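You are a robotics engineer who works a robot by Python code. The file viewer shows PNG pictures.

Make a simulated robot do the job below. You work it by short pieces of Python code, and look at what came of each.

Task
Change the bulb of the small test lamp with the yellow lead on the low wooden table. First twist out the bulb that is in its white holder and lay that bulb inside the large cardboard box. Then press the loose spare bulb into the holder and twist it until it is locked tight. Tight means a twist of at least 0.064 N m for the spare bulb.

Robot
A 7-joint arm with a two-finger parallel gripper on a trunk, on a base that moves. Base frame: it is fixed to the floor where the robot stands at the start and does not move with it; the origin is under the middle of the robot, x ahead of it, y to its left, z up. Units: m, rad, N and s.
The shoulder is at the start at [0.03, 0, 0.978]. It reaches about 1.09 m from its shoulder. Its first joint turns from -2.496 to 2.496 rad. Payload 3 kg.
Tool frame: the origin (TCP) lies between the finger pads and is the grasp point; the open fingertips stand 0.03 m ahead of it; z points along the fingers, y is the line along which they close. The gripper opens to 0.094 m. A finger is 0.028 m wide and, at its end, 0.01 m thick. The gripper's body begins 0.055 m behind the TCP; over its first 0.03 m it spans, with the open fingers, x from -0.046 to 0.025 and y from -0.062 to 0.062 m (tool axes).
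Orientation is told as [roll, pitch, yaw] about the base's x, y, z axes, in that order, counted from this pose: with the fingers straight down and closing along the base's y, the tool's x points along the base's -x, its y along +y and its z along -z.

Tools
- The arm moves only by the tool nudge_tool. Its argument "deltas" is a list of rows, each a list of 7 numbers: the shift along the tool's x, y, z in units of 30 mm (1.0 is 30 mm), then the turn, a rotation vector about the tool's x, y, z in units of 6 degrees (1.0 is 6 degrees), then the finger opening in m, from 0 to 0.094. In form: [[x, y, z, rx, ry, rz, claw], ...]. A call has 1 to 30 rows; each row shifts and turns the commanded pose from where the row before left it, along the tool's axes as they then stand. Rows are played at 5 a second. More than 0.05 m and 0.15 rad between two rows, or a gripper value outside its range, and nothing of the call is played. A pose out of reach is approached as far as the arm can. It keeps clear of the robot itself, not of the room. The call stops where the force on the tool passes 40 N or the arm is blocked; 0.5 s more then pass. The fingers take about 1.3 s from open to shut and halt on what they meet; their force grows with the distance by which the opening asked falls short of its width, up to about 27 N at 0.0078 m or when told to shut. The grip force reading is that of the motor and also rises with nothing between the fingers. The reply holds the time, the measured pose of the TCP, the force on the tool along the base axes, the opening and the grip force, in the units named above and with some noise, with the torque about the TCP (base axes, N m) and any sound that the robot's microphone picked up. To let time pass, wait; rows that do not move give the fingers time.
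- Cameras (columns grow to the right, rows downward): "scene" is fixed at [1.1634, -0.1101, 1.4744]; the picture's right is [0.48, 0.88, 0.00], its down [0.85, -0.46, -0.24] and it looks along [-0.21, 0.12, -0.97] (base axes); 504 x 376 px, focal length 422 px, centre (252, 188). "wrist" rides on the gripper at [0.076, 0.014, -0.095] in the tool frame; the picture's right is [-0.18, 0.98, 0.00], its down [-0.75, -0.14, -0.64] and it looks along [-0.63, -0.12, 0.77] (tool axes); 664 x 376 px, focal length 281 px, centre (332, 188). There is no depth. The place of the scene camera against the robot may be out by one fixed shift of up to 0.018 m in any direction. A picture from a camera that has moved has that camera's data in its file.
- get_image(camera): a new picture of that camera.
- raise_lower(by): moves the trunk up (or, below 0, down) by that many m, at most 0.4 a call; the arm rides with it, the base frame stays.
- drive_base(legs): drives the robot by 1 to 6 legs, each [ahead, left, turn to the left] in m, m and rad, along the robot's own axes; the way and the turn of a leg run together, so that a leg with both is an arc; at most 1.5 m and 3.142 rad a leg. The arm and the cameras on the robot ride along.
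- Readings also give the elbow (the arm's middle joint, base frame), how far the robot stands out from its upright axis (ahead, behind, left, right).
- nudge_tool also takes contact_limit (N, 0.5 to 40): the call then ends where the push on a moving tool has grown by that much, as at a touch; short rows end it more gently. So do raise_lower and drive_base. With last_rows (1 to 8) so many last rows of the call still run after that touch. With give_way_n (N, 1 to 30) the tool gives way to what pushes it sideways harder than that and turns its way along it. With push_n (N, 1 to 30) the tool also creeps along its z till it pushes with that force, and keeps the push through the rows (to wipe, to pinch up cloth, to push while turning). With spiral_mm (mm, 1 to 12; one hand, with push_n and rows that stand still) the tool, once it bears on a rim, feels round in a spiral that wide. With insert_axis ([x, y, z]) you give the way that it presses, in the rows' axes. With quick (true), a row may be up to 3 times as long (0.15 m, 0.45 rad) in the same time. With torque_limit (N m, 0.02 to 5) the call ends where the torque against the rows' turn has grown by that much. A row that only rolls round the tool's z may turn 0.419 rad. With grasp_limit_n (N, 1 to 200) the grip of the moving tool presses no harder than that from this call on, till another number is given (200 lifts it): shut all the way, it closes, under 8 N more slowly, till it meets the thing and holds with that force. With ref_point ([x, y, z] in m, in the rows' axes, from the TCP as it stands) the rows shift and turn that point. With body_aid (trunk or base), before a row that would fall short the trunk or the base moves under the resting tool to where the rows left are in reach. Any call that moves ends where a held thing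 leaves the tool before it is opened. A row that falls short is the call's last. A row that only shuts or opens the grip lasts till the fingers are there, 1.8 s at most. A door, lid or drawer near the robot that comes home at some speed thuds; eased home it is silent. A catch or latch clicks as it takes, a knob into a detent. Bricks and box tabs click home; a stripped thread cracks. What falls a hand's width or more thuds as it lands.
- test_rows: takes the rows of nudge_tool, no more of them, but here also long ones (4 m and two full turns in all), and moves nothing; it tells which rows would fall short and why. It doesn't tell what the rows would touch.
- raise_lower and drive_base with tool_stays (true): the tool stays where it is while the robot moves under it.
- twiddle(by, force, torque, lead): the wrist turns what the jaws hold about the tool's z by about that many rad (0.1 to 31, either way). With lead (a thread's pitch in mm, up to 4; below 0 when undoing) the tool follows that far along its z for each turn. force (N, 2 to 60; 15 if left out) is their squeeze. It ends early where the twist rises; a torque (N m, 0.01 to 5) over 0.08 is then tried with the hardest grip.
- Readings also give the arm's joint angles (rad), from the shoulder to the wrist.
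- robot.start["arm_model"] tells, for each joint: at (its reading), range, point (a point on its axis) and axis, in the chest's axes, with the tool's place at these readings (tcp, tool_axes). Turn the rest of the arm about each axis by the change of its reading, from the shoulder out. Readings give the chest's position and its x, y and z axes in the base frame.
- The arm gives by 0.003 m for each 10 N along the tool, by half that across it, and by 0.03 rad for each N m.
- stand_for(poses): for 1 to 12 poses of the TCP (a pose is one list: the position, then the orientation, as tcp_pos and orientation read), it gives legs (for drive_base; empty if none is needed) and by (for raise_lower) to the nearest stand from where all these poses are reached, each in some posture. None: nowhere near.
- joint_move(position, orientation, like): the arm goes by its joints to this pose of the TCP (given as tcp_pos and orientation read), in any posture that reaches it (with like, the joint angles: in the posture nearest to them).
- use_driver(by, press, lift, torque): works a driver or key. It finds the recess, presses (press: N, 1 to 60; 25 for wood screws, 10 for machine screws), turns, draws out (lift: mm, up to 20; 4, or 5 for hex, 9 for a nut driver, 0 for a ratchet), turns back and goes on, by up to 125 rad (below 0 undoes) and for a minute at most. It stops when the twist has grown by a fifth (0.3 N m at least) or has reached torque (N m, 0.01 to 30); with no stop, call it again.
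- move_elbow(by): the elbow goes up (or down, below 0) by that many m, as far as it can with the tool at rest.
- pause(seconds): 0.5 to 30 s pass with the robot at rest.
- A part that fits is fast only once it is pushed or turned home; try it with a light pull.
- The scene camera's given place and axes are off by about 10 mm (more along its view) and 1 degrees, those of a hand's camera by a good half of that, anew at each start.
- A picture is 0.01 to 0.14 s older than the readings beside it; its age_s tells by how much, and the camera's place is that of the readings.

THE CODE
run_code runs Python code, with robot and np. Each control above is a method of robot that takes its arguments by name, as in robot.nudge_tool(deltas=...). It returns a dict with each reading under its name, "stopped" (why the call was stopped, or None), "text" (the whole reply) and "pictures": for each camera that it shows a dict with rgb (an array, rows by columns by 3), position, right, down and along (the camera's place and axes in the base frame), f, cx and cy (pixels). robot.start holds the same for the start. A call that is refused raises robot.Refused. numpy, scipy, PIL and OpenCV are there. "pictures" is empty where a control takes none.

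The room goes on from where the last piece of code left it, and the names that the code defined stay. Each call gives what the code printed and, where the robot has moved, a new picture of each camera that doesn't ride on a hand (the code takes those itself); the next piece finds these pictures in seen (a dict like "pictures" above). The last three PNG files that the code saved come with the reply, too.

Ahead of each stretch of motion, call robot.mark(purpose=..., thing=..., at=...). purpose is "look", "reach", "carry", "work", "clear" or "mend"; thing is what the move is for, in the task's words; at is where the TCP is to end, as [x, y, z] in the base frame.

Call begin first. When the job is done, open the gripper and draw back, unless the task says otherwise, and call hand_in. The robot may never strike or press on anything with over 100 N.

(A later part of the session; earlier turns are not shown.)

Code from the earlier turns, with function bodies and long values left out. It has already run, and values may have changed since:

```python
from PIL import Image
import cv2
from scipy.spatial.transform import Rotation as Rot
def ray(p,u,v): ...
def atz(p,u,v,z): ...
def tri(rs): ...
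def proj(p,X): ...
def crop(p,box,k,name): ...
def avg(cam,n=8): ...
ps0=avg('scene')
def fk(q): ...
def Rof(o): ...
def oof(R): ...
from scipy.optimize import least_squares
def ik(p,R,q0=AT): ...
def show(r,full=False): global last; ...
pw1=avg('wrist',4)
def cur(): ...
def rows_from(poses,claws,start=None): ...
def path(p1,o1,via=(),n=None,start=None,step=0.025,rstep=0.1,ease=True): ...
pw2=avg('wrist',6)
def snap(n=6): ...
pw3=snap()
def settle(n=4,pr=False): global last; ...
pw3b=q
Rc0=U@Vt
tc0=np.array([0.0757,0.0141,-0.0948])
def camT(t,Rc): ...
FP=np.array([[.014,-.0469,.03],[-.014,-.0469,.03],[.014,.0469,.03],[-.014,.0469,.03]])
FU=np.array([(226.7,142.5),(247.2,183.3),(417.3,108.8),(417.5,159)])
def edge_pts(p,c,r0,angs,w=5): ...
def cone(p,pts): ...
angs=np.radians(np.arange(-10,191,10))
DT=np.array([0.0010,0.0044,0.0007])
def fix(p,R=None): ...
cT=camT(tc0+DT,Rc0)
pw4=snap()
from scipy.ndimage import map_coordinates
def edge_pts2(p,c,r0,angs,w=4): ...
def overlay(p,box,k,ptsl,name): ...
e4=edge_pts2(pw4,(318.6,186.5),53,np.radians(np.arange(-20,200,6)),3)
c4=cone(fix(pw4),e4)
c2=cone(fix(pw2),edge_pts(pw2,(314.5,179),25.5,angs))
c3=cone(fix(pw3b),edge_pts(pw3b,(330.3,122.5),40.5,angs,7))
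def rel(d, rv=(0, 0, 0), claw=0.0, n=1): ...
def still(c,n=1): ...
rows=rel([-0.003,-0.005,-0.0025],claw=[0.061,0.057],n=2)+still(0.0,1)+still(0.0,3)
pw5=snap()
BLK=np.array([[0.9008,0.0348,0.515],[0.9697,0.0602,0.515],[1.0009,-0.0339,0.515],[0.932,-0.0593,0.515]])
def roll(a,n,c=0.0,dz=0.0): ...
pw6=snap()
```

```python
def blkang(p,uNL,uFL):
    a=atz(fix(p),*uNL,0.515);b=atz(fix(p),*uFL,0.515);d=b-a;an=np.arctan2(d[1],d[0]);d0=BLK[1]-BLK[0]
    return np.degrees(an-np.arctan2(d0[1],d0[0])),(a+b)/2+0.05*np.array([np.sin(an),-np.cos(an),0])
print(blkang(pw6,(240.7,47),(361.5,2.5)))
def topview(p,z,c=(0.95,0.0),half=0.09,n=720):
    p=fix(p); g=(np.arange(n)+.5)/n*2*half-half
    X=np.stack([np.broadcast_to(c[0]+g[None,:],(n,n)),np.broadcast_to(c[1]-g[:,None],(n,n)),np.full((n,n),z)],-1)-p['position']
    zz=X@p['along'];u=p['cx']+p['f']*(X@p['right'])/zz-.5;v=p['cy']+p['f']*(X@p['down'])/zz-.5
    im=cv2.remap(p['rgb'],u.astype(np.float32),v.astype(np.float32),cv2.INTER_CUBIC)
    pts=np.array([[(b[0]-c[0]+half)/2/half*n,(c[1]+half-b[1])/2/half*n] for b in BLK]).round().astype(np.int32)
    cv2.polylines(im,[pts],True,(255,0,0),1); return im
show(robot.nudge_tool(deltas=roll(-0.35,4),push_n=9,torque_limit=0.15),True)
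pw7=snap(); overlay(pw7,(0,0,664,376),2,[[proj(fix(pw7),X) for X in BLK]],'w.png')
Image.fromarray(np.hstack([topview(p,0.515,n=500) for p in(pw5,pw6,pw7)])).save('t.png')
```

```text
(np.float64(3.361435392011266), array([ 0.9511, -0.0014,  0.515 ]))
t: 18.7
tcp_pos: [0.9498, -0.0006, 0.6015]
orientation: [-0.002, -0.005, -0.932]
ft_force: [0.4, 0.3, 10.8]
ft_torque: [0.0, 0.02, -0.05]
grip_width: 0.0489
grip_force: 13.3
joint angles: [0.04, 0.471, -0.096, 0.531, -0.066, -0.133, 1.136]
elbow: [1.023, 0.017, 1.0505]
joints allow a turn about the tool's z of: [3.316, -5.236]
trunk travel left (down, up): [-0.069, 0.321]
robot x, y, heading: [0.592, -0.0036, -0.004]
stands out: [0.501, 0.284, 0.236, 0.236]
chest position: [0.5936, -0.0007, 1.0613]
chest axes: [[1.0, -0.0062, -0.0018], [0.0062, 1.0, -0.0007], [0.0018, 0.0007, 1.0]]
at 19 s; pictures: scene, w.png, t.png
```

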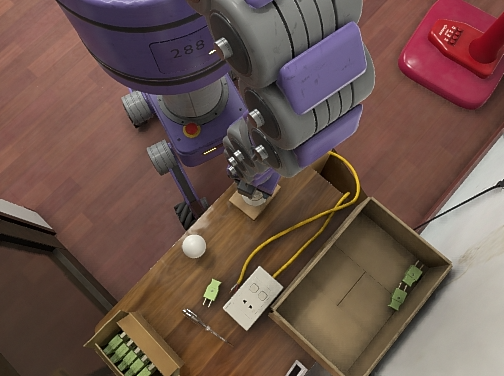

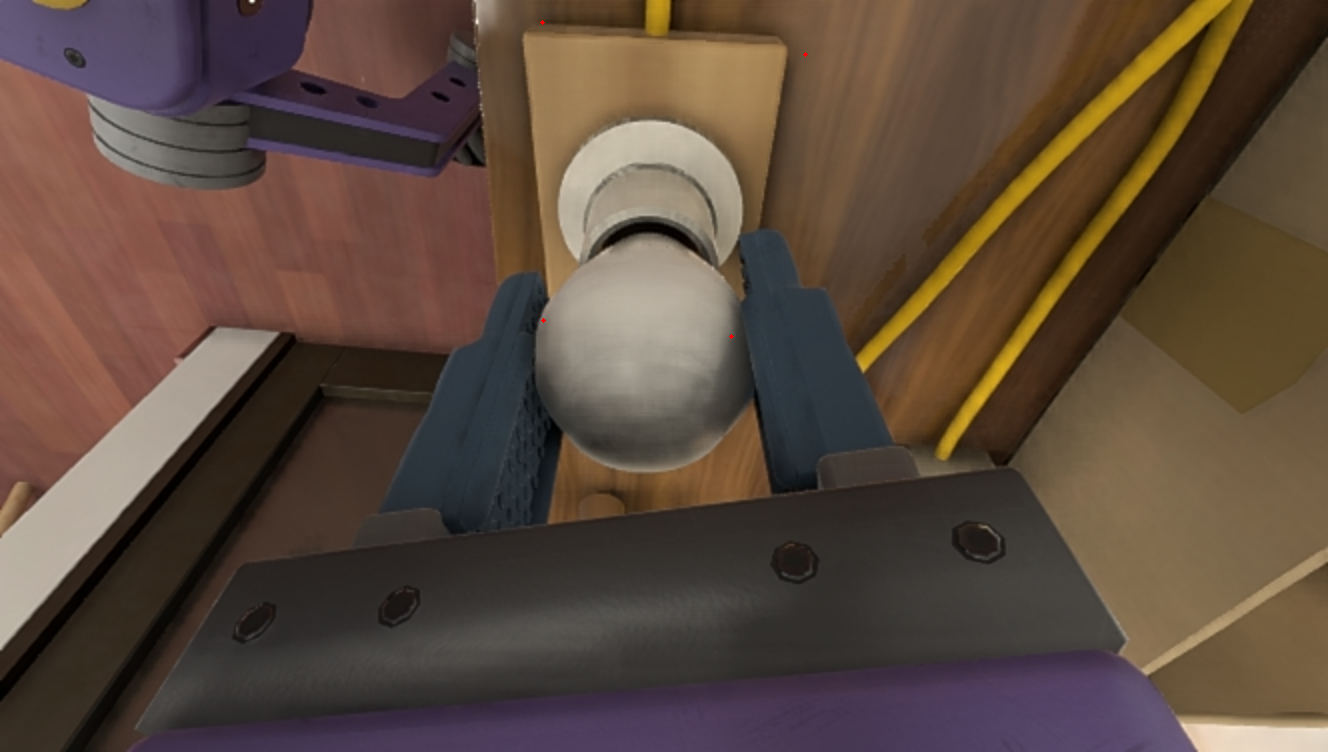

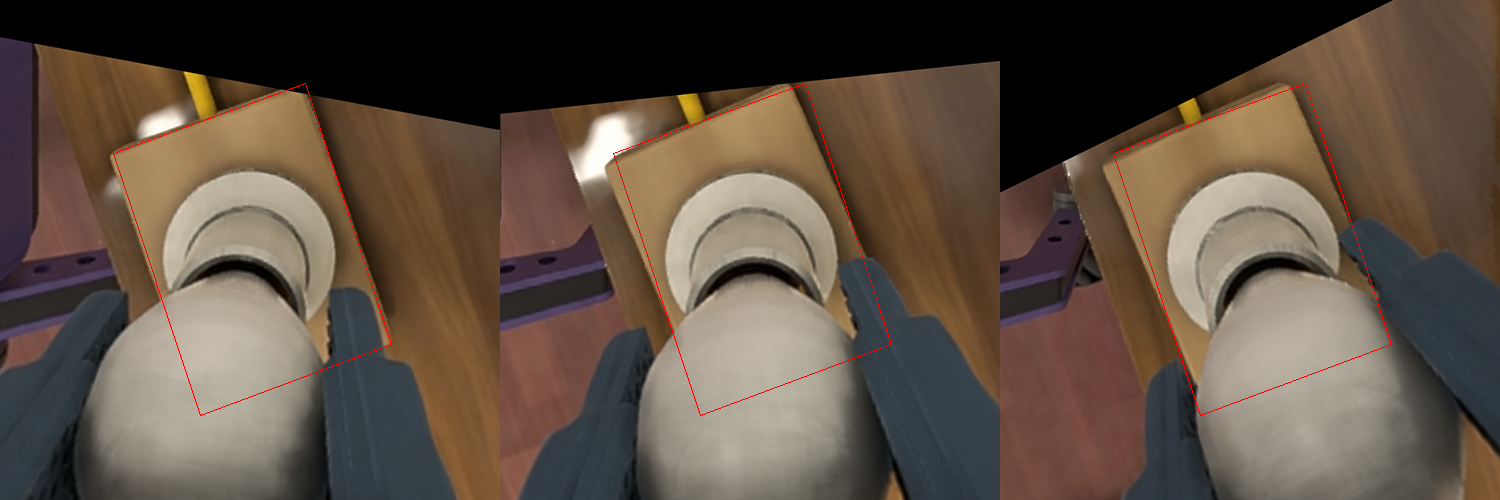

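```python
def blkfit(p,c0=(0.9505,-0.0007)):
    p=fix(p); img=cv2.GaussianBlur(p['rgb'].astype(np.float32),(0,0),0.8)
    hx,hy=0.0368,0.0495; t=np.linspace(-.95,.95,30)
    P=np.vstack([np.c_[t*hx,t*0+hy],np.c_[t*hx,t*0-hy],np.c_[t*0+hx,t*hy],np.c_[t*0-hx,t*hy]]); N=np.repeat([[0,1],[0,-1],[1,0],[-1,0]],30,0)
    def samp(Q):
        X=np.c_[Q,np.full(len(Q),.515)]-p['position'];zz=X@p['along'];u=p['cx']+p['f']*(X@p['right'])/zz-.5;v=p['cy']+p['f']*(X@p['down'])/zz-.5
        return map_coordinates(img[:,:,1],[v,u],order=1,cval=np.nan)
    best=[]
    for da in np.arange(-40,40,1.):
        a=np.radians(20.2+da);R=np.array([[np.cos(a),-np.sin(a)],[np.sin(a),np.cos(a)]])
        for dx in(-.002,-.001,0,.001,.002):
            for dy in(-.002,-.001,0,.001,.002):
                c=np.array(c0)+[dx,dy]
                best.append((np.nansum(np.clip(samp((P-.0012*N)@R.T+c)-samp((P+.0012*N)@R.T+c),-5,25)),da,dx,dy))
    return max(best)
print([blkfit(p) for p in(pw4,pw5,pw6,pw7)])
show(robot.nudge_tool(deltas=roll(-0.45,4),push_n=9,torque_limit=0.1),True)
pw8=snap(); print(blkfit(pw8)); overlay(pw8,(0,0,664,376),2,[[proj(fix(pw8),X) for X in BLK]],'w.png')
```

```text
[(np.float32(1954.0039), np.float64(2.0), 0.002, 0.002), (np.float32(1894.8757), np.float64(0.0), 0, 0), (np.float32(1762.2468), np.float64(3.0), 0.001, 0), (np.float32(2078.2583), np.float64(2.0), -0.001, 0)]
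t: 19.9
tcp_pos: [0.9498, -0.0005, 0.6017]
orientation: [0.001, 0.0, -0.475]
ft_force: [1.7, 0.2, 7.2]
ft_torque: [-0.04, -0.05, -0.04]
grip_width: 0.0489
grip_force: 12.9
joint angles: [0.117, 0.468, -0.23, 0.527, -0.187, -0.134, 0.983]
elbow: [1.0156, 0.0373, 1.0486]
joints allow a turn about the tool's z of: [3.84, -4.712]
trunk travel left (down, up): [-0.069, 0.321]
robot x, y, heading: [0.592, -0.0036, -0.004]
stands out: [0.499, 0.284, 0.236, 0.236]
chest position: [0.5938, -0.0008, 1.0612]
chest axes: [[1.0, -0.0062, -0.002], [0.0062, 1.0, -0.0007], [0.002, 0.0007, 1.0]]
(np.float32(1865.3943), np.float64(3.0), -0.001, 0.001)
at 20 s; pictures: scene, w.png
```

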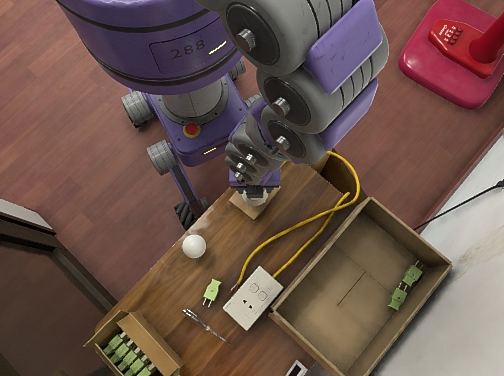

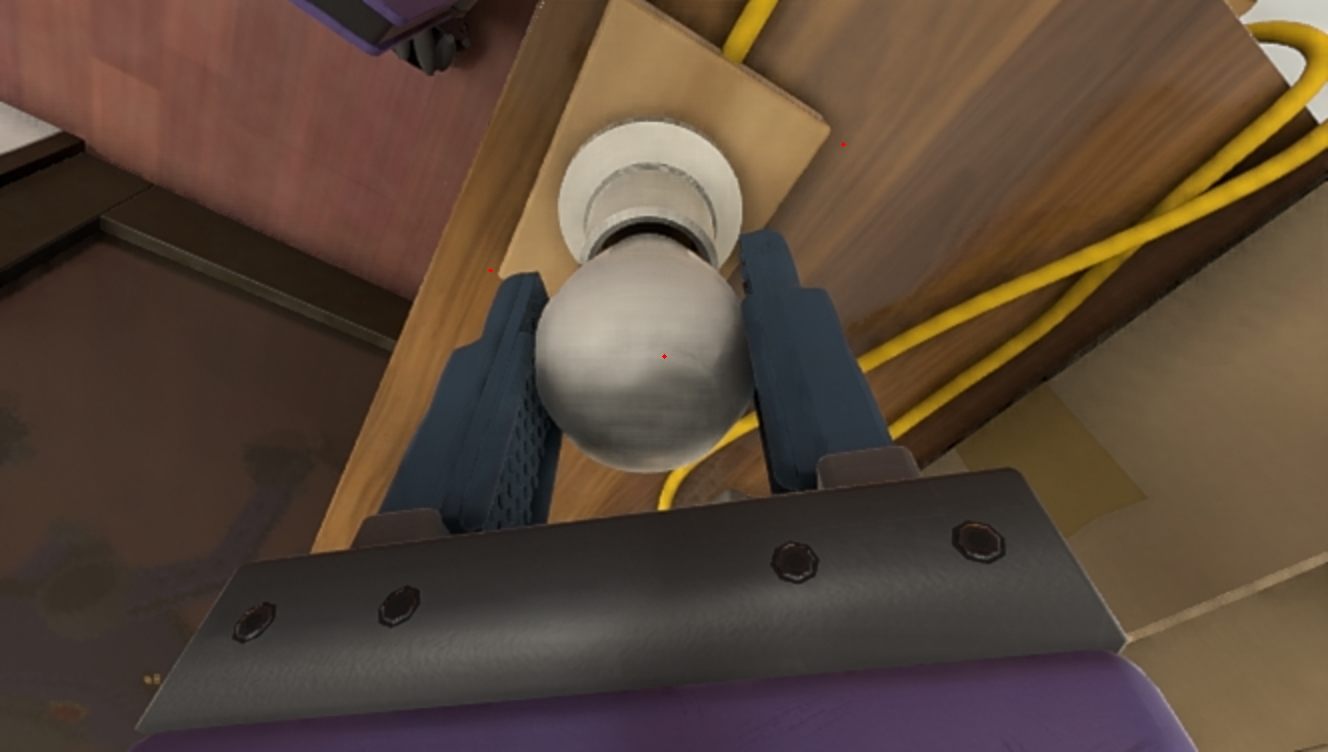

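```python
PW=[]
for i in range(2):
    r=show(robot.nudge_tool(deltas=roll(-0.45,3),push_n=8,torque_limit=0.1))
    print([l for l in r['text'].split('\n') if 'sound' in l or 'heard' in l or 'click' in l])
    p=snap();PW.append(p);b=blkfit(p);print(b)
    if r['stopped'] or abs(b[1]-3)>4: break
print(r['text'])
overlay(p,(0,0,664,376),2,[[proj(fix(p),X) for X in BLK]],'w.png')
crop(np.hstack([q['rgb'][50:150,275:375] for q in(pw5,pw8,p)]),(0,0,300,100),5,'t.png')
```

```text
{'t': 20.8, 'stopped': None, 'tcp_pos': [0.9501, 0.0006, 0.6011], 'orientation': [-0.002, -0.002, -0.027], 'ft_force': [2.3, 0.8, 6.6], 'ft_torque': [0.08, -0.01, -0.01], 'grip_width': 0.0489, 'grip_force': 13.7}
[]
(np.float32(2062.151), np.float64(3.0), -0.001, 0.001)
{'t': 21.9, 'stopped': None, 'tcp_pos': [0.9501, 0.0007, 0.6013], 'orientation': [-0.002, -0.005, 0.424], 'ft_force': [-0.1, 1.0, 10.4], 'ft_torque': [0.05, 0.01, -0.05], 'grip_width': 0.0489, 'grip_force': 12.9}
[]
(np.float32(1929.1682), np.float64(4.0), 0, 0)
t: 21.9
tcp_pos: [0.9501, 0.0007, 0.6013]
orientation: [-0.002, -0.005, 0.424]
ft_force: [-0.1, 1.0, 10.4]
ft_torque: [0.05, 0.01, -0.05]
grip_width: 0.0489
grip_force: 12.9
joint angles: [0.288, 0.459, -0.508, 0.513, -0.408, -0.14, 0.667]
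elbow: [0.9841, 0.0697, 1.0512]
joints allow a turn about the tool's z of: [4.712, -3.84]
trunk travel left (down, up): [-0.069, 0.321]
robot x, y, heading: [0.592, -0.0036, -0.004]
stands out: [0.469, 0.284, 0.236, 0.236]
chest position: [0.5934, -0.0004, 1.0613]
chest axes: [[1.0, -0.0062, -0.0016], [0.0062, 1.0, -0.001], [0.0017, 0.001, 1.0]]
at 22 s; pictures: scene, w.png, t.png
```

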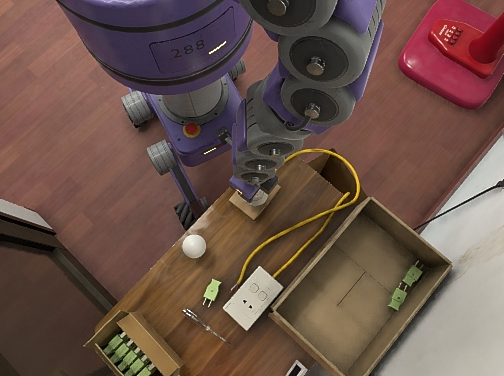

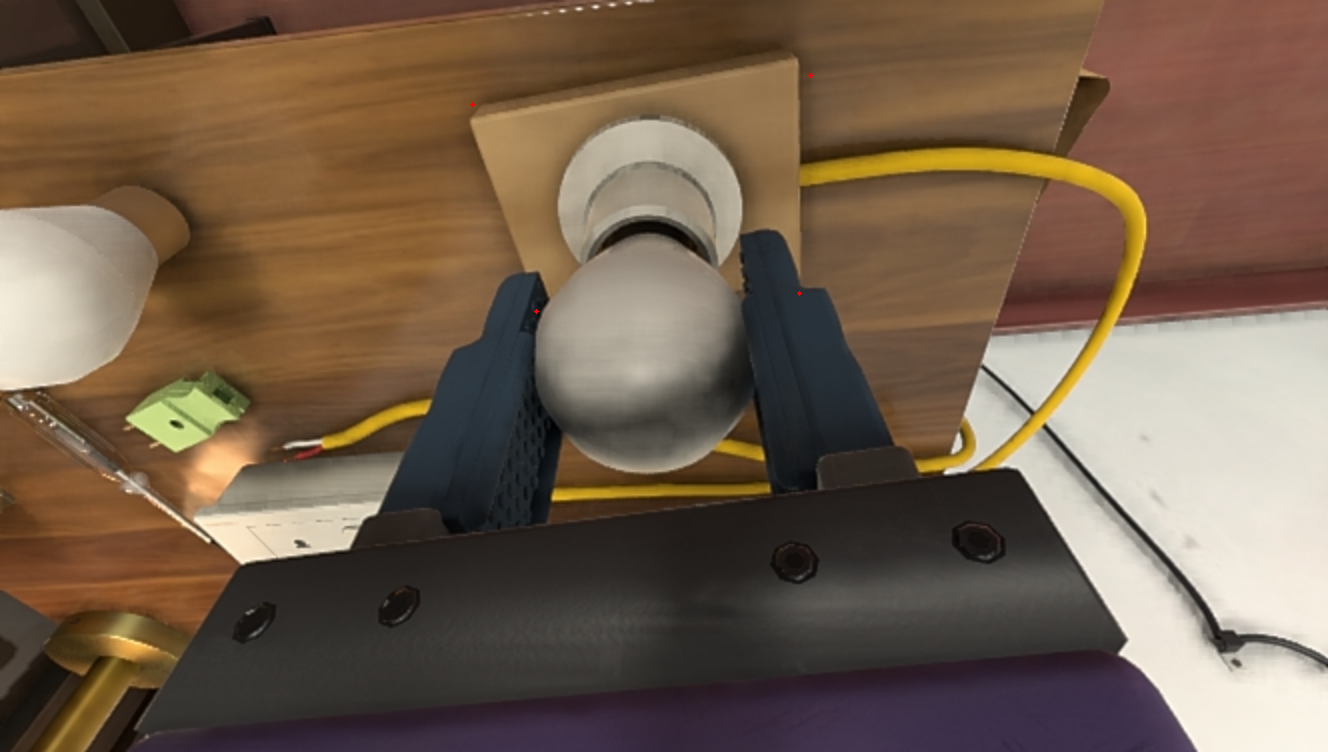

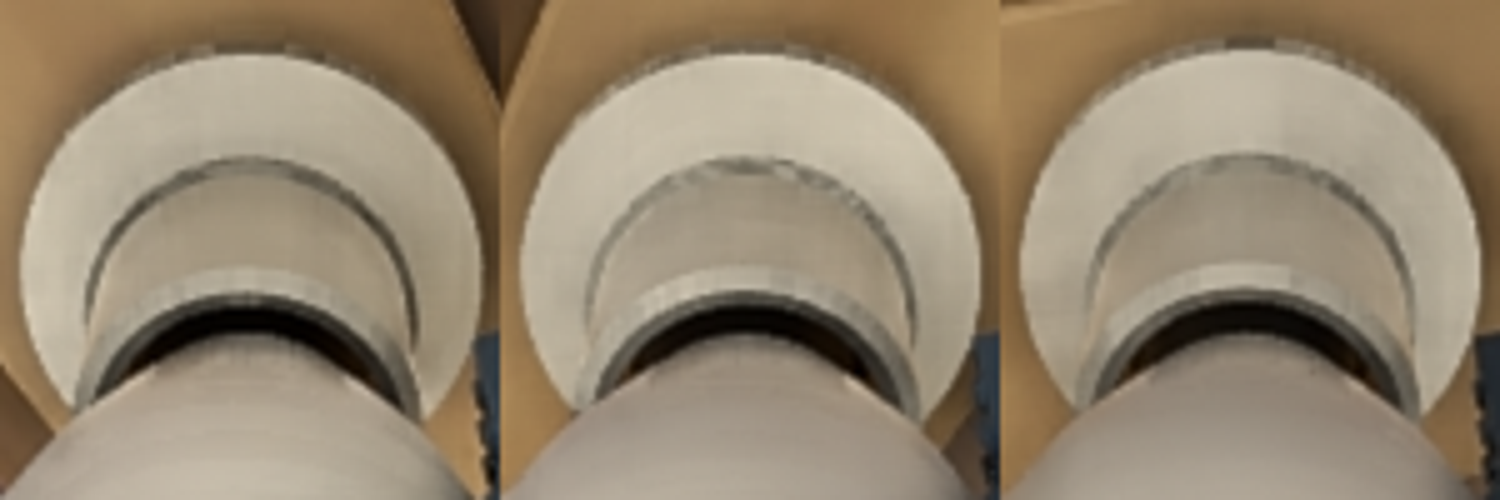

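```python
import matplotlib; matplotlib.use('Agg'); import matplotlib.pyplot as plt
def prof(p): return p['rgb'][:,321:329].astype(float).mean((1,2))
def edge(pr,a,b,sg):
    g=sg*np.diff(pr); i=a+np.argmax(g[a:b]); w=np.clip(g[i-1:i+2],0,None); return i+1+(w@[-1,0,1])/w.sum()
def meas(p):
    pr=prof(p); return np.array([edge(pr,56,64,1),edge(pr,104,111,-1),edge(pr,113,120,1)])
plt.figure(figsize=(12,6))
for p in [pw5,pw6,pw7,pw8]+PW:
    m=meas(p);print(oof(p['R'])[2].round(2),m,m[2]-m[1],p['position'][2]); plt.plot(prof(p)[50:130])
plt.savefig('t.png')
```

```text
Traceback (most recent call last):
  File "code18", line 2, in <module>
    import matplotlib; matplotlib.use('Agg'); import matplotlib.pyplot as plt
    ^^^^^^^^^^^^^^^^^
ModuleNotFoundError: No module named 'matplotlib'
at 22 s; pictures: none, as the robot has not moved
```

```python
def prof(p): return p['rgb'][:,321:329].astype(float).mean((1,2))
def edge(pr,a,b,sg):
    g=sg*np.diff(pr); i=a+np.argmax(g[a:b]); w=np.clip(g[i-1:i+2],0,None); return i+1+(w@[-1,0,1])/w.sum()
def meas(p):
    pr=prof(p); return np.array([edge(pr,52,64,1),edge(pr,100,109,-1),edge(pr,113,120,1)])
for p in [pw5,pw6,pw7,pw8]+PW:
    m=meas(p);print(oof(p['R'])[2].round(2),m,m[2]-m[1],p['position'][2],prof(p)[102:120].round().astype(int),prof(p)[232:240].round().astype(int))
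```

```text
-1.57 [ 60.8462 108.635  116.7494] 8.11443439172777 0.6949 [146 156 168 166 167 169 134  82  80  32   1   4   4   1  32  87  94 105] [74 77 83 87 60 48 49 49]
-1.28 [ 60.8708 108.4338 116.7808] 8.347027116854719 0.6946 [148 160 168 166 169 172 115  71  70  27   3   6   6   3  27  77  84  97] [ 83  95 107 111  97  90  92  92]
-0.93 [ 60.3304 108.2319 116.667 ] 8.43509732116641 0.695 [149 152 154 154 158 162  85  62  54  16   2   5   4   4  44  95 102 113] [ 97 110 125 133  95  79  80  78]
-0.48 [ 60.8112 108.2809 116.7986] 8.517705371394626 0.6943 [145 158 165 165 169 172  99  70  68  23   3   7   7   3  31  86  95 106] [107 113 124 131  98  72  72  73]
-0.03 [ 60.5848 108.0576 116.7521] 8.694443496806713 0.6943 [146 170 172 171 175 169  94  82  51  12   7  10  11   6  36  95 101 111] [116 130 148 161 120  84  83  80]
0.42 [ 59.9466 107.6913 116.7192] 9.02785871625835 0.6949 [152 169 169 169 172 142  84  82  35   6  10  11  12   9  38  92  96 107] [131 138 148 157 112  54  40  41]
at 22 s; pictures: none, as the robot has not moved
```

```python
rows=roll(-3.4,16)
t=robot.test_rows(deltas=rows)['text'];print(t)
if 'every row' in t:
    r=show(robot.nudge_tool(deltas=rows,push_n=7,torque_limit=0.12),True)
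    p=snap();PW.append(p);print(blkfit(p));m=meas(p);print(m,m[2]-m[1],prof(p)[102:120].round())
    overlay(p,(0,0,664,376),2,[[proj(fix(p),X) for X in BLK]],'w.png')
    crop(np.hstack([q['rgb'][50:150,275:375] for q in(pw5,PW[-2],p)]),(0,0,300,100),5,'t.png')
```

```text
every row is in reach
t: 25.6
tcp_pos: [0.95, -0.0002, 0.6038]
orientation: [-0.001, 0.004, -2.455]
ft_force: [-0.8, 2.1, 9.9]
ft_torque: [0.06, 0.03, -0.05]
grip_width: 0.0489
grip_force: 12.9
joint angles: [0.38, 0.449, -0.635, 0.501, -0.538, -0.141, -2.452]
elbow: [0.9624, 0.0792, 1.0508]
joints allow a turn about the tool's z of: [6.283, -0.524]
trunk travel left (down, up): [-0.069, 0.321]
robot x, y, heading: [0.592, -0.0036, -0.004]
stands out: [0.453, 0.284, 0.236, 0.236]
chest position: [0.5933, -0.0005, 1.0613]
chest axes: [[1.0, -0.0062, -0.0015], [0.0062, 1.0, -0.0009], [0.0015, 0.0009, 1.0]]
(np.float32(1875.5297), np.float64(3.0), 0.002, 0)
[ 59.9603 106.4467 116.9472] 10.500434425817105 [139. 139. 142. 145.  92.  49.  49.  16.   1.   3.   4.   5.   6.   4.  30.  87. 108. 124.]
at 26 s; pictures: scene, w.png, t.png
```

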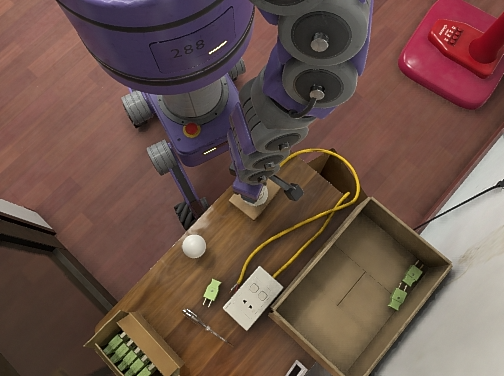

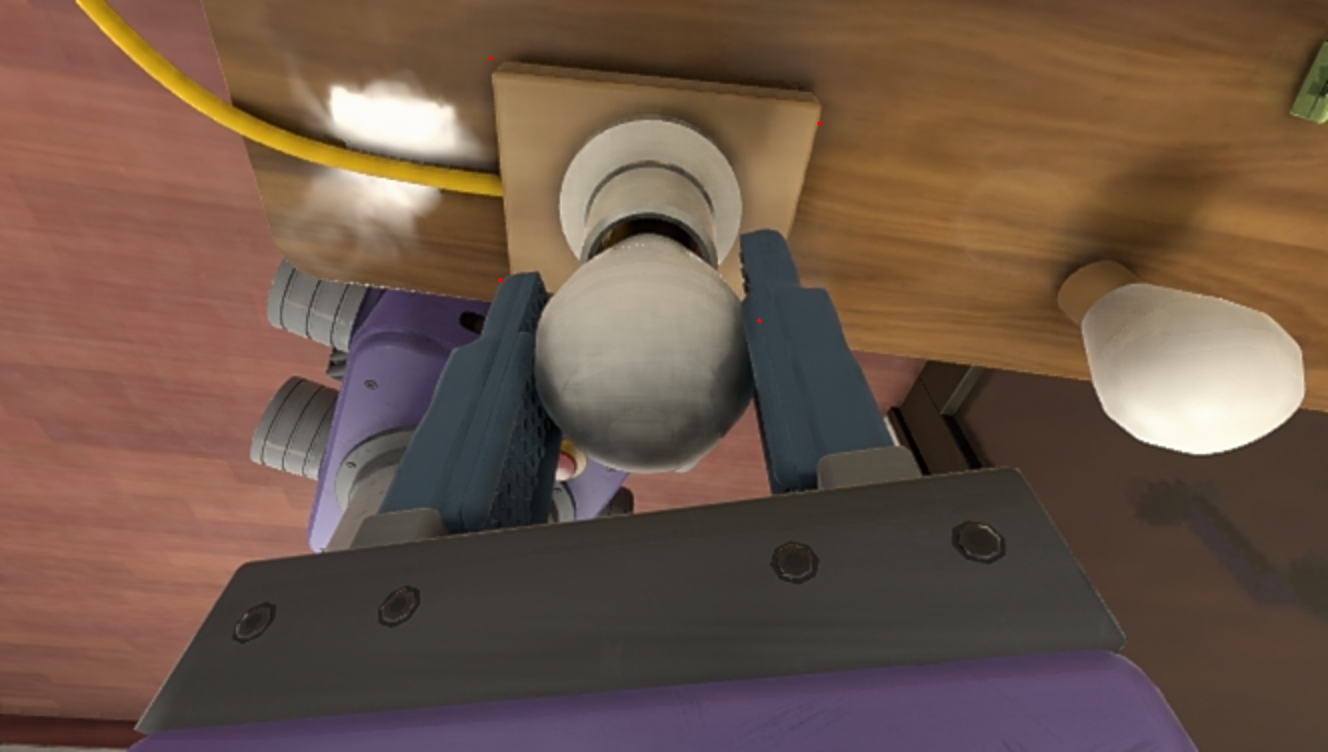

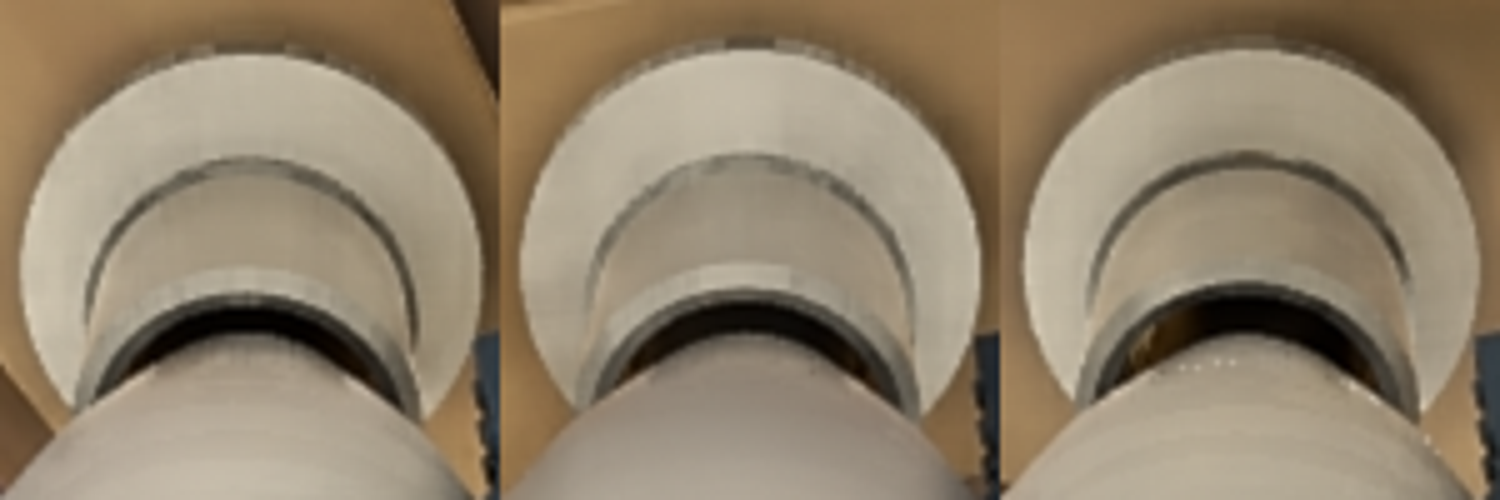

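```python
robot.mark(purpose='work',thing='twist the old bulb out of the white holder (new grip)',at=[0.950,0.0,0.604])
rows=[[0,0,-0.0025/0.03,0,0,0,0.0]]+still(0.062,1)+roll(5.6,14,0.062)
t=robot.test_rows(deltas=rows)['text'];print(t)
if 'every row' in t:
    r=show(robot.nudge_tool(deltas=rows),True)
    p=snap();PW.append(p);print(blkfit(p))
    e=edge_pts2(p,(323,182),53.5,np.radians(np.r_[np.arange(-20,135,6),np.arange(175,200,6)]),4)
    c=cone(fix(p),e);print(c[2].round(1)); G=c[0][0]+c[0][1]*0.0247/np.sin(c[1]);print(G,G-p['tcp'])
    overlay(p,(215,0,440,260),4,[e,[proj(cT,[0,0,z]) for z in np.arange(-0.03,0.09,0.01)]],'w.png')
```

```text
every row is in reach
t: 29.9
tcp_pos: [0.9489, 0.0003, 0.6022]
orientation: [-0.001, 0.006, -1.776]
ft_force: [-0.1, 0.5, 0.1]
ft_torque: [-0.04, 0.02, 0.0]
grip_width: 0.0618
grip_force: 0.0
joint angles: [-0.356, 0.452, 0.593, 0.508, 0.492, -0.14, 0.49]
elbow: [0.9713, -0.0788, 1.05]
joints allow a turn about the tool's z of: [2.618, -6.109]
trunk travel left (down, up): [-0.069, 0.321]
robot x, y, heading: [0.592, -0.0036, -0.004]
stands out: [0.457, 0.284, 0.236, 0.236]
chest position: [0.594, -0.001, 1.0612]
chest axes: [[1.0, -0.0062, -0.0022], [0.0062, 1.0, -0.0005], [0.0022, 0.0005, 1.0]]
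(np.float32(1709.3882), np.float64(5.0), 0.002, 0.002)
[ 3.4 -0.4 -0.9 -3.5 -1.5 -4.6  0.2 -5.1  2.4  2.3  2.2  1.3  1.   2.   2.   1.2  1.   0.6  0.2 -0.2 -0.4 -2.2 -0.8 -1.1 -3.  -2.4  0.1  0.1  0.8  1.6  2.6]
[ 0.9488 -0.0059  0.5914] [-0.0001 -0.0062 -0.0108]
at 30 s; pictures: scene, w.png
```

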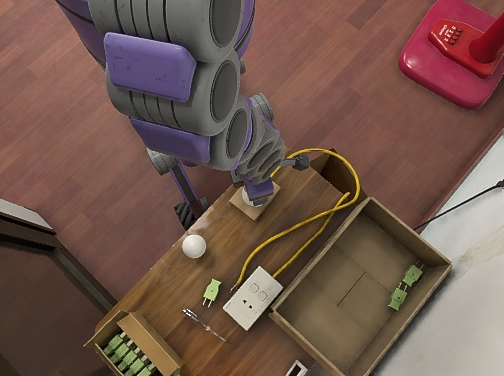

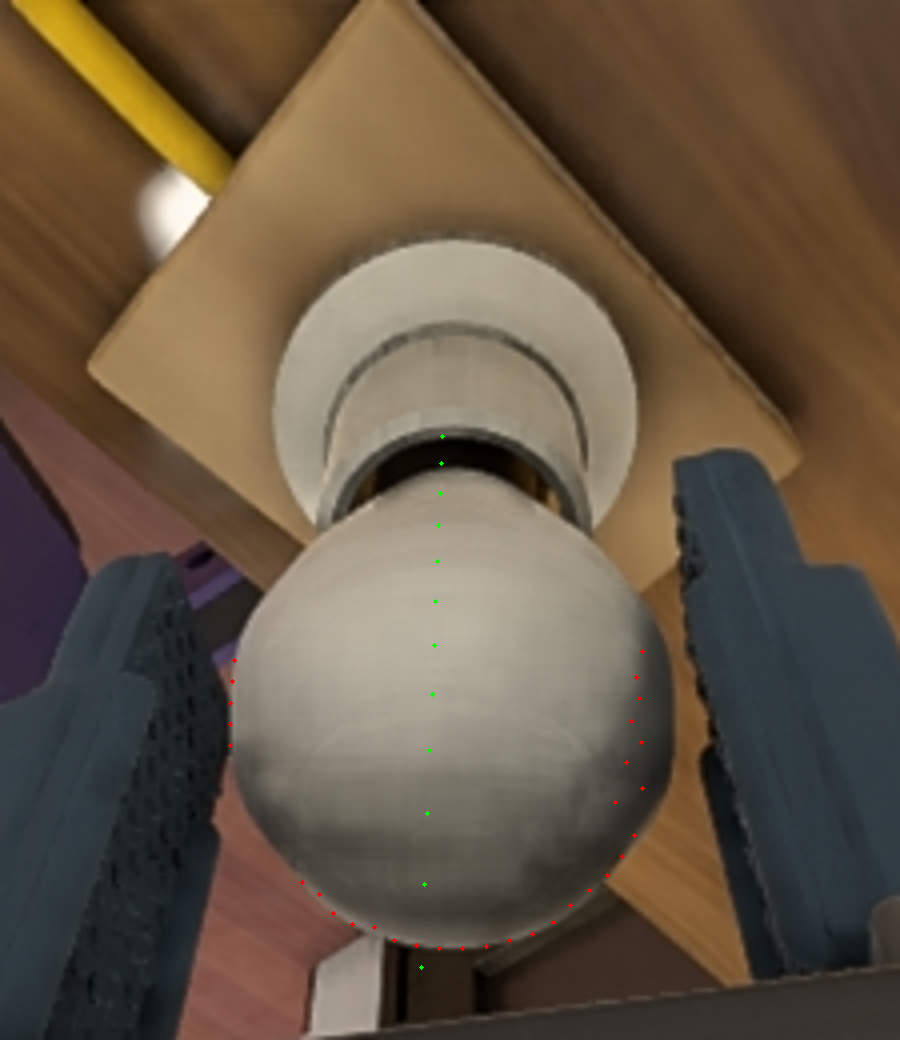

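```python
def meas(p):
    pr=prof(p); return np.array([edge(pr,50,64,1),edge(pr,97,108,-1),edge(pr,113,121,1)])
def chk():
    global p
    p=snap();PW.append(p);m=meas(p);print('blk',np.array(blkfit(p)),m,'gap',m[2]-m[1],prof(p)[98:122].round().astype(int))
    overlay(p,(0,0,664,376),2,[[proj(fix(p),X) for X in BLK]],'w.png')
    return m[2]-m[1]
robot.mark(purpose='work',thing='twist the old bulb out of the white holder',at=[0.950,0.0,0.605])
r=show(robot.nudge_tool(deltas=[[0,0.0018/0.03,-0.0008/0.03,0,0,0,0.057]]+still(0.0,1)));chk()
r=show(robot.nudge_tool(deltas=[[0,0,0.001/0.03,0,0,0,0.0]]+still(0.0,1)+roll(-2.2,10),push_n=7,torque_limit=0.15),True);chk()
```

```text
{'t': 31.4, 'stopped': None, 'tcp_pos': [0.9512, -0.0016, 0.6044], 'orientation': [0.002, 0.0, -1.774], 'ft_force': [1.2, 0.4, 0.1], 'ft_torque': [0.01, -0.06, 0.0], 'grip_width': 0.049, 'grip_force': 12.8}
blk [1703.0013    5.        0.002     0.002 ] [ 59.7147 106.1296 116.6641] gap 10.534557755596254 [147 147 147 156 157 157 160 159  86  73  53  13   3   6   8  10  11  10  52 114 119 132 140 146]
t: 34.2
tcp_pos: [0.9509, 0.0008, 0.6048]
orientation: [0.0, 0.003, 0.422]
ft_force: [0.3, -1.3, 8.1]
ft_torque: [0.01, -0.02, -0.02]
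grip_width: 0.049
grip_force: 12.8
joint angles: [0.073, 0.466, -0.154, 0.532, -0.133, -0.131, -0.077]
elbow: [1.0217, 0.0248, 1.0564]
joints allow a turn about the tool's z of: [4.712, -3.84]
trunk travel left (down, up): [-0.069, 0.321]
robot x, y, heading: [0.592, -0.0036, -0.004]
stands out: [0.502, 0.284, 0.236, 0.236]
chest position: [0.5937, -0.0007, 1.0614]
chest axes: [[1.0, -0.0062, -0.0019], [0.0062, 1.0, -0.0008], [0.0019, 0.0008, 1.0]]
blk [2019.0046    4.        0.001    -0.001 ] [ 58.9836 105.1595 116.7148] gap 11.555291016052024 [140 140 162 163 162 165 168  98  84  66  21   8  14  16  18  21  23  22  53 115 119 123 129 132]
at 34 s; pictures: scene, w.png
```

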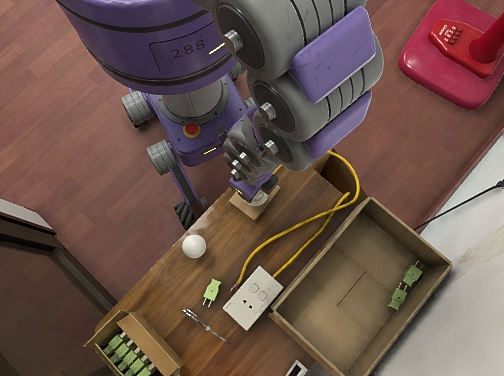

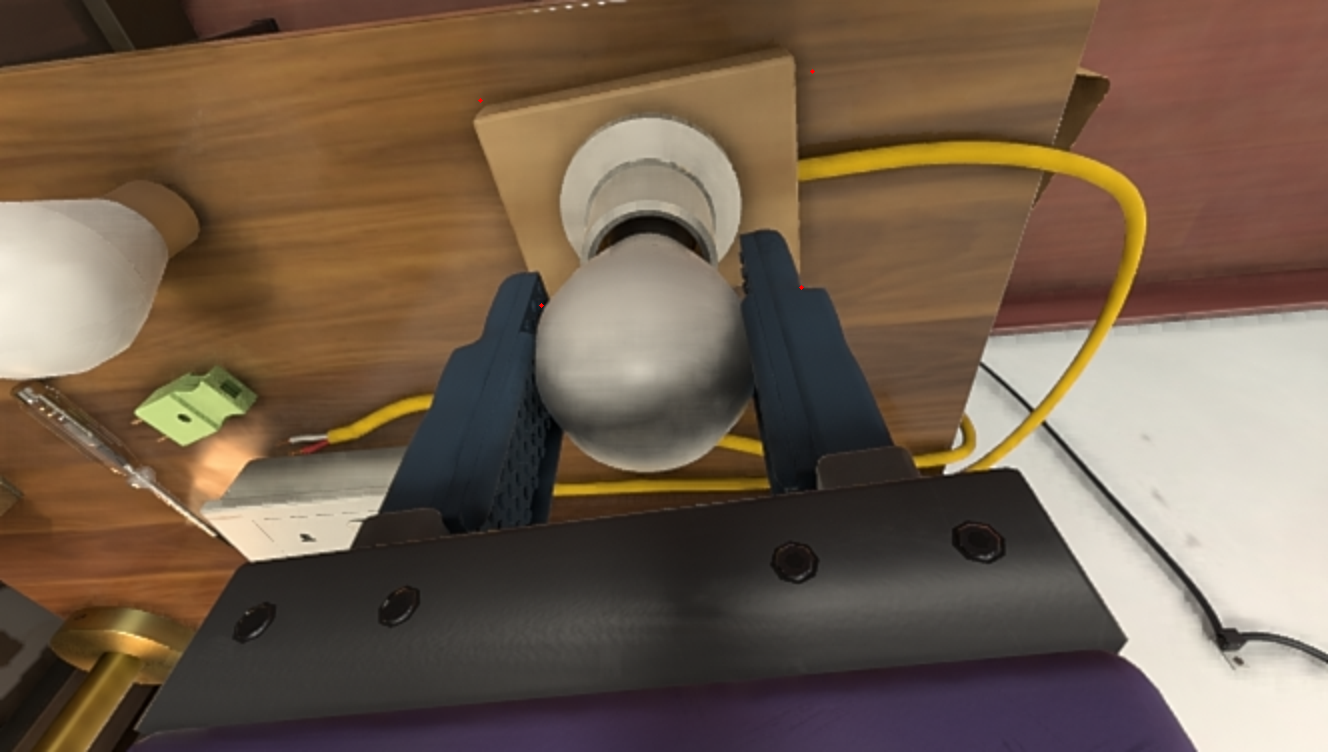

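```python
r=show(robot.nudge_tool(deltas=roll(-3.5,14),push_n=6,torque_limit=0.15),True);chk()
```

```text
t: 37.5
tcp_pos: [0.9518, -0.0007, 0.6073]
orientation: [0.0, -0.004, -2.361]
ft_force: [0.1, 1.2, 4.5]
ft_torque: [0.01, -0.02, -0.05]
grip_width: 0.049
grip_force: 12.2
joint angles: [0.379, 0.445, -0.641, 0.501, -0.576, -0.141, -2.499]
elbow: [0.9633, 0.0813, 1.0515]
joints allow a turn about the tool's z of: [6.283, -0.349]
trunk travel left (down, up): [-0.069, 0.321]
robot x, y, heading: [0.592, -0.0036, -0.004]
stands out: [0.451, 0.284, 0.236, 0.236]
chest position: [0.5936, -0.0007, 1.0613]
chest axes: [[1.0, -0.0062, -0.0019], [0.0062, 1.0, -0.0008], [0.0019, 0.0007, 1.0]]
blk [1630.464    3.       0.002    0.001] [ 57.8937 104.1787 116.5702] gap 12.391509661373604 [135 144 143 142 146 140  61  36  21   5   2   2   4   5   8  11  11  14  63 128 127 133 139 143]
at 38 s; pictures: scene, w.png
```

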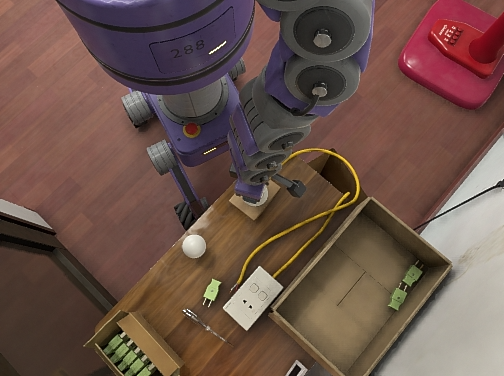

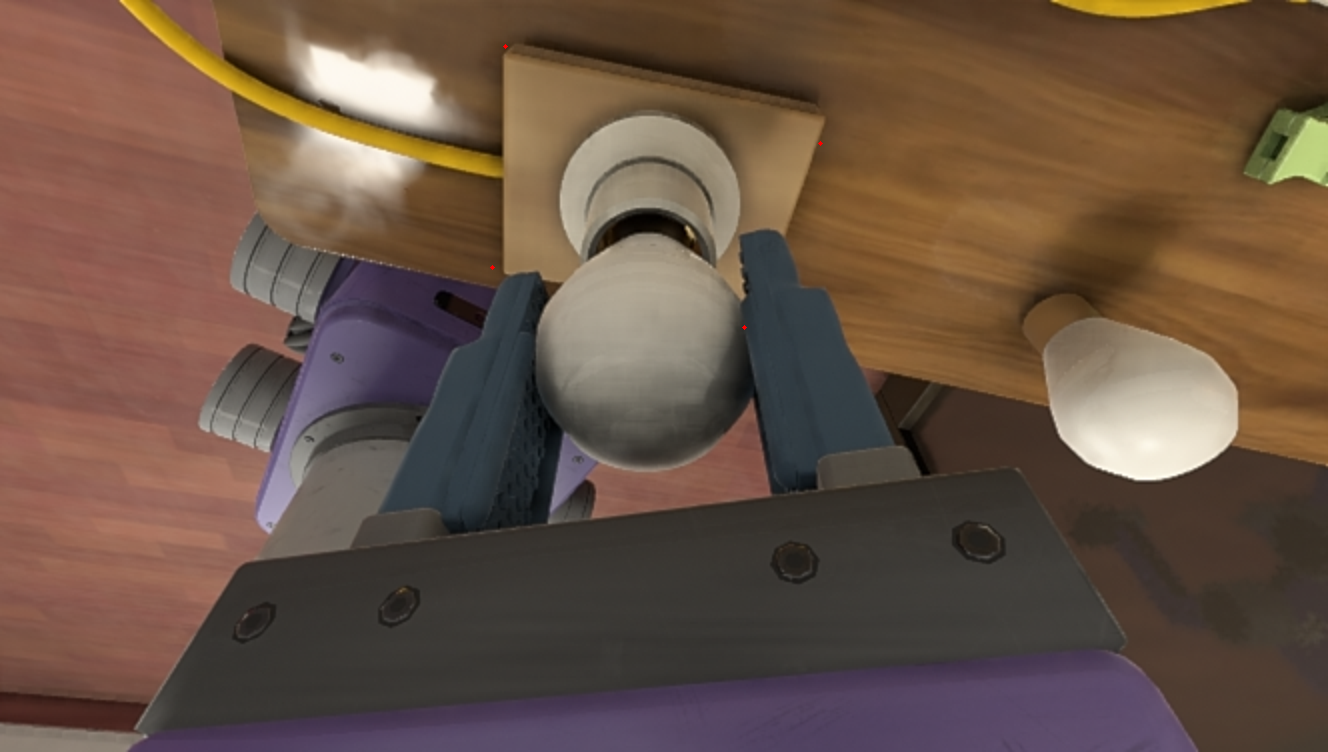

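```python
robot.mark(purpose='carry',thing='old bulb, lifted out of the white holder',at=[0.951,0.0,0.66])
r=show(robot.nudge_tool(deltas=[[0,0,-0.002/0.03,0,0,0,0.0]]*3+still(0.0,2)),True);chk()
```

```text
t: 38.6
tcp_pos: [0.9521, -0.0014, 0.6096]
orientation: [-0.002, -0.004, -2.356]
ft_force: [0.1, 0.7, -0.6]
mean force: [-0.47, -0.37, -0.03]
ft_torque: [0.01, -0.01, -0.03]
grip_width: 0.049
grip_force: 12.9
joint angles: [0.323, 0.443, -0.588, 0.511, -0.546, -0.147, -2.588]
elbow: [0.9696, 0.0837, 1.0589]
joints allow a turn about the tool's z of: [6.283, -0.524]
trunk travel left (down, up): [-0.069, 0.321]
robot x, y, heading: [0.592, -0.0036, -0.004]
stands out: [0.457, 0.284, 0.236, 0.236]
chest position: [0.594, -0.0001, 1.061]
chest axes: [[1.0, -0.0062, -0.0022], [0.0062, 1.0, -0.0008], [0.0022, 0.0008, 1.0]]
blk [1948.1394    3.        0.002     0.001 ] [ 56.1337 101.2746 116.6466] gap 15.372023292146636 [147 151 148  69  35  29  26  28  32  24  15  22  30  38  48  57  56  46  84 153 151 151 154 157]
at 39 s; pictures: scene, w.png
```

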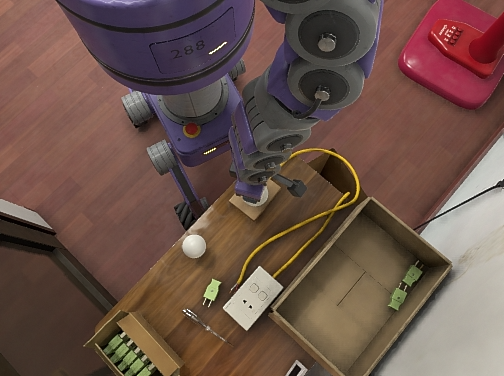

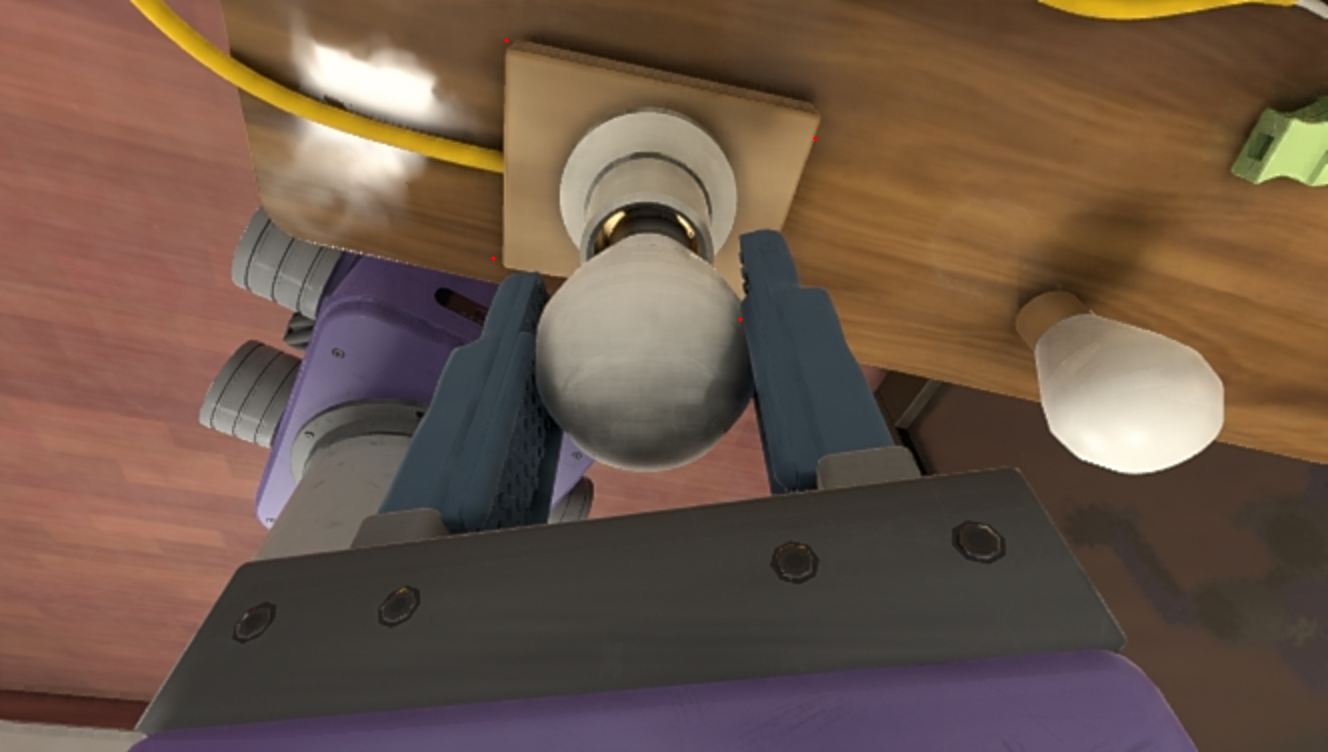

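```python
V={'1':pw1,'2':pw2,'3':pw3,'4':pw4,'5':pw5,'6':pw6,'7':pw7,'a':PW[1],'b':PW[2],'c':PW[5],'d':PW[6],'e':PW[7]}
print(len(PW),[oof(q['R'])[2].round(2) for q in PW])
# pixel picks on the 2x pictures
obs={'sockNL':{'1':(117,292),'3':(1029,265),'4':(1085,347),'5':(1104,336),'6':(1003,423),'s':(259.6,266)},
'sockFL':{'1':(206,356),'3':(1210,188),'4':(1311,264),'6':(1189,395),'s':(283.4,287.6)},
'sockFR':{'1':(124,411),'3':(1205,380),'4':(1279,467),'5':(1301,464),'6':(1117,558),'s':(247,330.6)},
'sockNR':{'1':(38,357),'4':(1108,513),'5':(1124,511),'a':(196,519),'c':(203,513),'s':(223,307.5)},
'plug':{'a':(177,424),'c':(184,418),'s':(212.2,291)},
'rimNL':{'1':(409,267),'s':(371,197.5)},'rimNR':{'1':(118,455),'s':(272,308)},'rimFL':{'1':(610,470),'s':(452,263)},
'seamA':{'2':(1174,166),'s':(365.4,271.6)},
'blkNL':{'2':(537.5,226.3),'3':(517.3,91),'4':(466,150.8),'s':(257.7,168)},
'blkFL':{'1':(160,47),'2':(658.5,173.8),'4':(667,10),'s':(281,188.6)},
'blkFR':{'1':(60,136),'2':(718.5,317.5),'3':(787,212),'s':(252.2,220)}}
names=list(obs)
def adj(p,dt,dr):
    Rc=np.array([p['right'],p['down'],p['along']]).T; R=Rc@Rc0.T; q=dict(p)
    q['position']=p['position']+R@dt; R2=R@Rot.from_rotvec(dr).as_matrix()@Rc0
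    q['right'],q['down'],q['along']=R2.T; return q
def adjs(dt,dr):
    q=dict(ps0);M=Rot.from_rotvec(dr).as_matrix();q['position']=ps0['position']+dt
    for k in('right','down','along'): q[k]=M@ps0[k]
    return q
def uv(k,u): return np.array(u,float) if k=='s' else np.array(u)/2
X0=np.array([tri([ray(ps0 if k=='s' else fix(V[k]),*uv(k,u)) for k,u in obs[n].items()])[0] for n in names])
def res(x):
    C={k:adj(v,x[:3],x[3:6]) for k,v in V.items()};C['s']=adjs(x[6:9],x[9:12]);X=x[12:].reshape(-1,3);r=[]
    for i,n in enumerate(names):
        for k,u in obs[n].items(): r+=list((proj(C[k],X[i])-uv(k,u))/(0.6 if k=='s' else 1.5))
    c=camT(tc0+x[:3],Rot.from_rotvec(x[3:6]).as_matrix()@Rc0)
    for P,u in zip(FP,FU): r+=list((proj(c,P)-u)/1.0)
    return np.r_[r,x[:3]/.005,x[3:6]/.008,x[6:9]/.012,x[9:12]/.015]
sol=least_squares(res,np.r_[DT,np.zeros(9),X0.ravel()],loss='soft_l1');x=sol.x
print(x[:12],np.sqrt(np.mean(sol.fun**2)))
for n,X in zip(names,x[12:].reshape(-1,3)): print(n,X)
sc=adjs(x[6:9],x[9:12]); CAL=x[:6].copy()
print('lamp globe',atz(sc,254.9,184,0.595),'spare',atz(sc,194.2,246.4,0.565),'plugs',atz(sc,398,298,.51),atz(sc,413,274,.51))
crop(PW[7],(495,130,625,250),8,'w.png')
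```

```text
8 [np.float64(-0.03), np.float64(0.42), np.float64(-2.46), np.float64(-1.78), np.float64(-1.77), np.float64(0.42), np.float64(-2.36), np.float64(-2.36)]
[-0.0004  0.0034  0.001  -0.0068  0.0074  0.0012 -0.0016  0.0002 -0.0238 -0.0023  0.0167  0.0074] 3.9368703083843846
sockNL [ 1.1027 -0.07    0.529 ]
sockFL [ 1.1665 -0.0468  0.5295]
sockFR [ 1.206  -0.1558  0.5305]
sockNR [ 1.1419 -0.1776  0.5309]
plug [ 1.0997 -0.1852  0.5122]
rimNL [1.0926 0.1949 0.6028]
rimNR [ 1.1896 -0.0896  0.6021]
rimFL [1.2808 0.2639 0.6041]
seamA [1.193  0.0692 0.5689]
blkNL [0.9    0.0339 0.5109]
blkFL [0.9698 0.0588 0.5045]
blkFR [ 1.0022 -0.0356  0.5103]
lamp globe [ 0.9524 -0.0009  0.595 ] spare [ 1.0044 -0.1732  0.565 ] plugs [1.3008 0.1607 0.51  ] [1.2737 0.2172 0.51  ]
at 39 s; pictures: w.png
```

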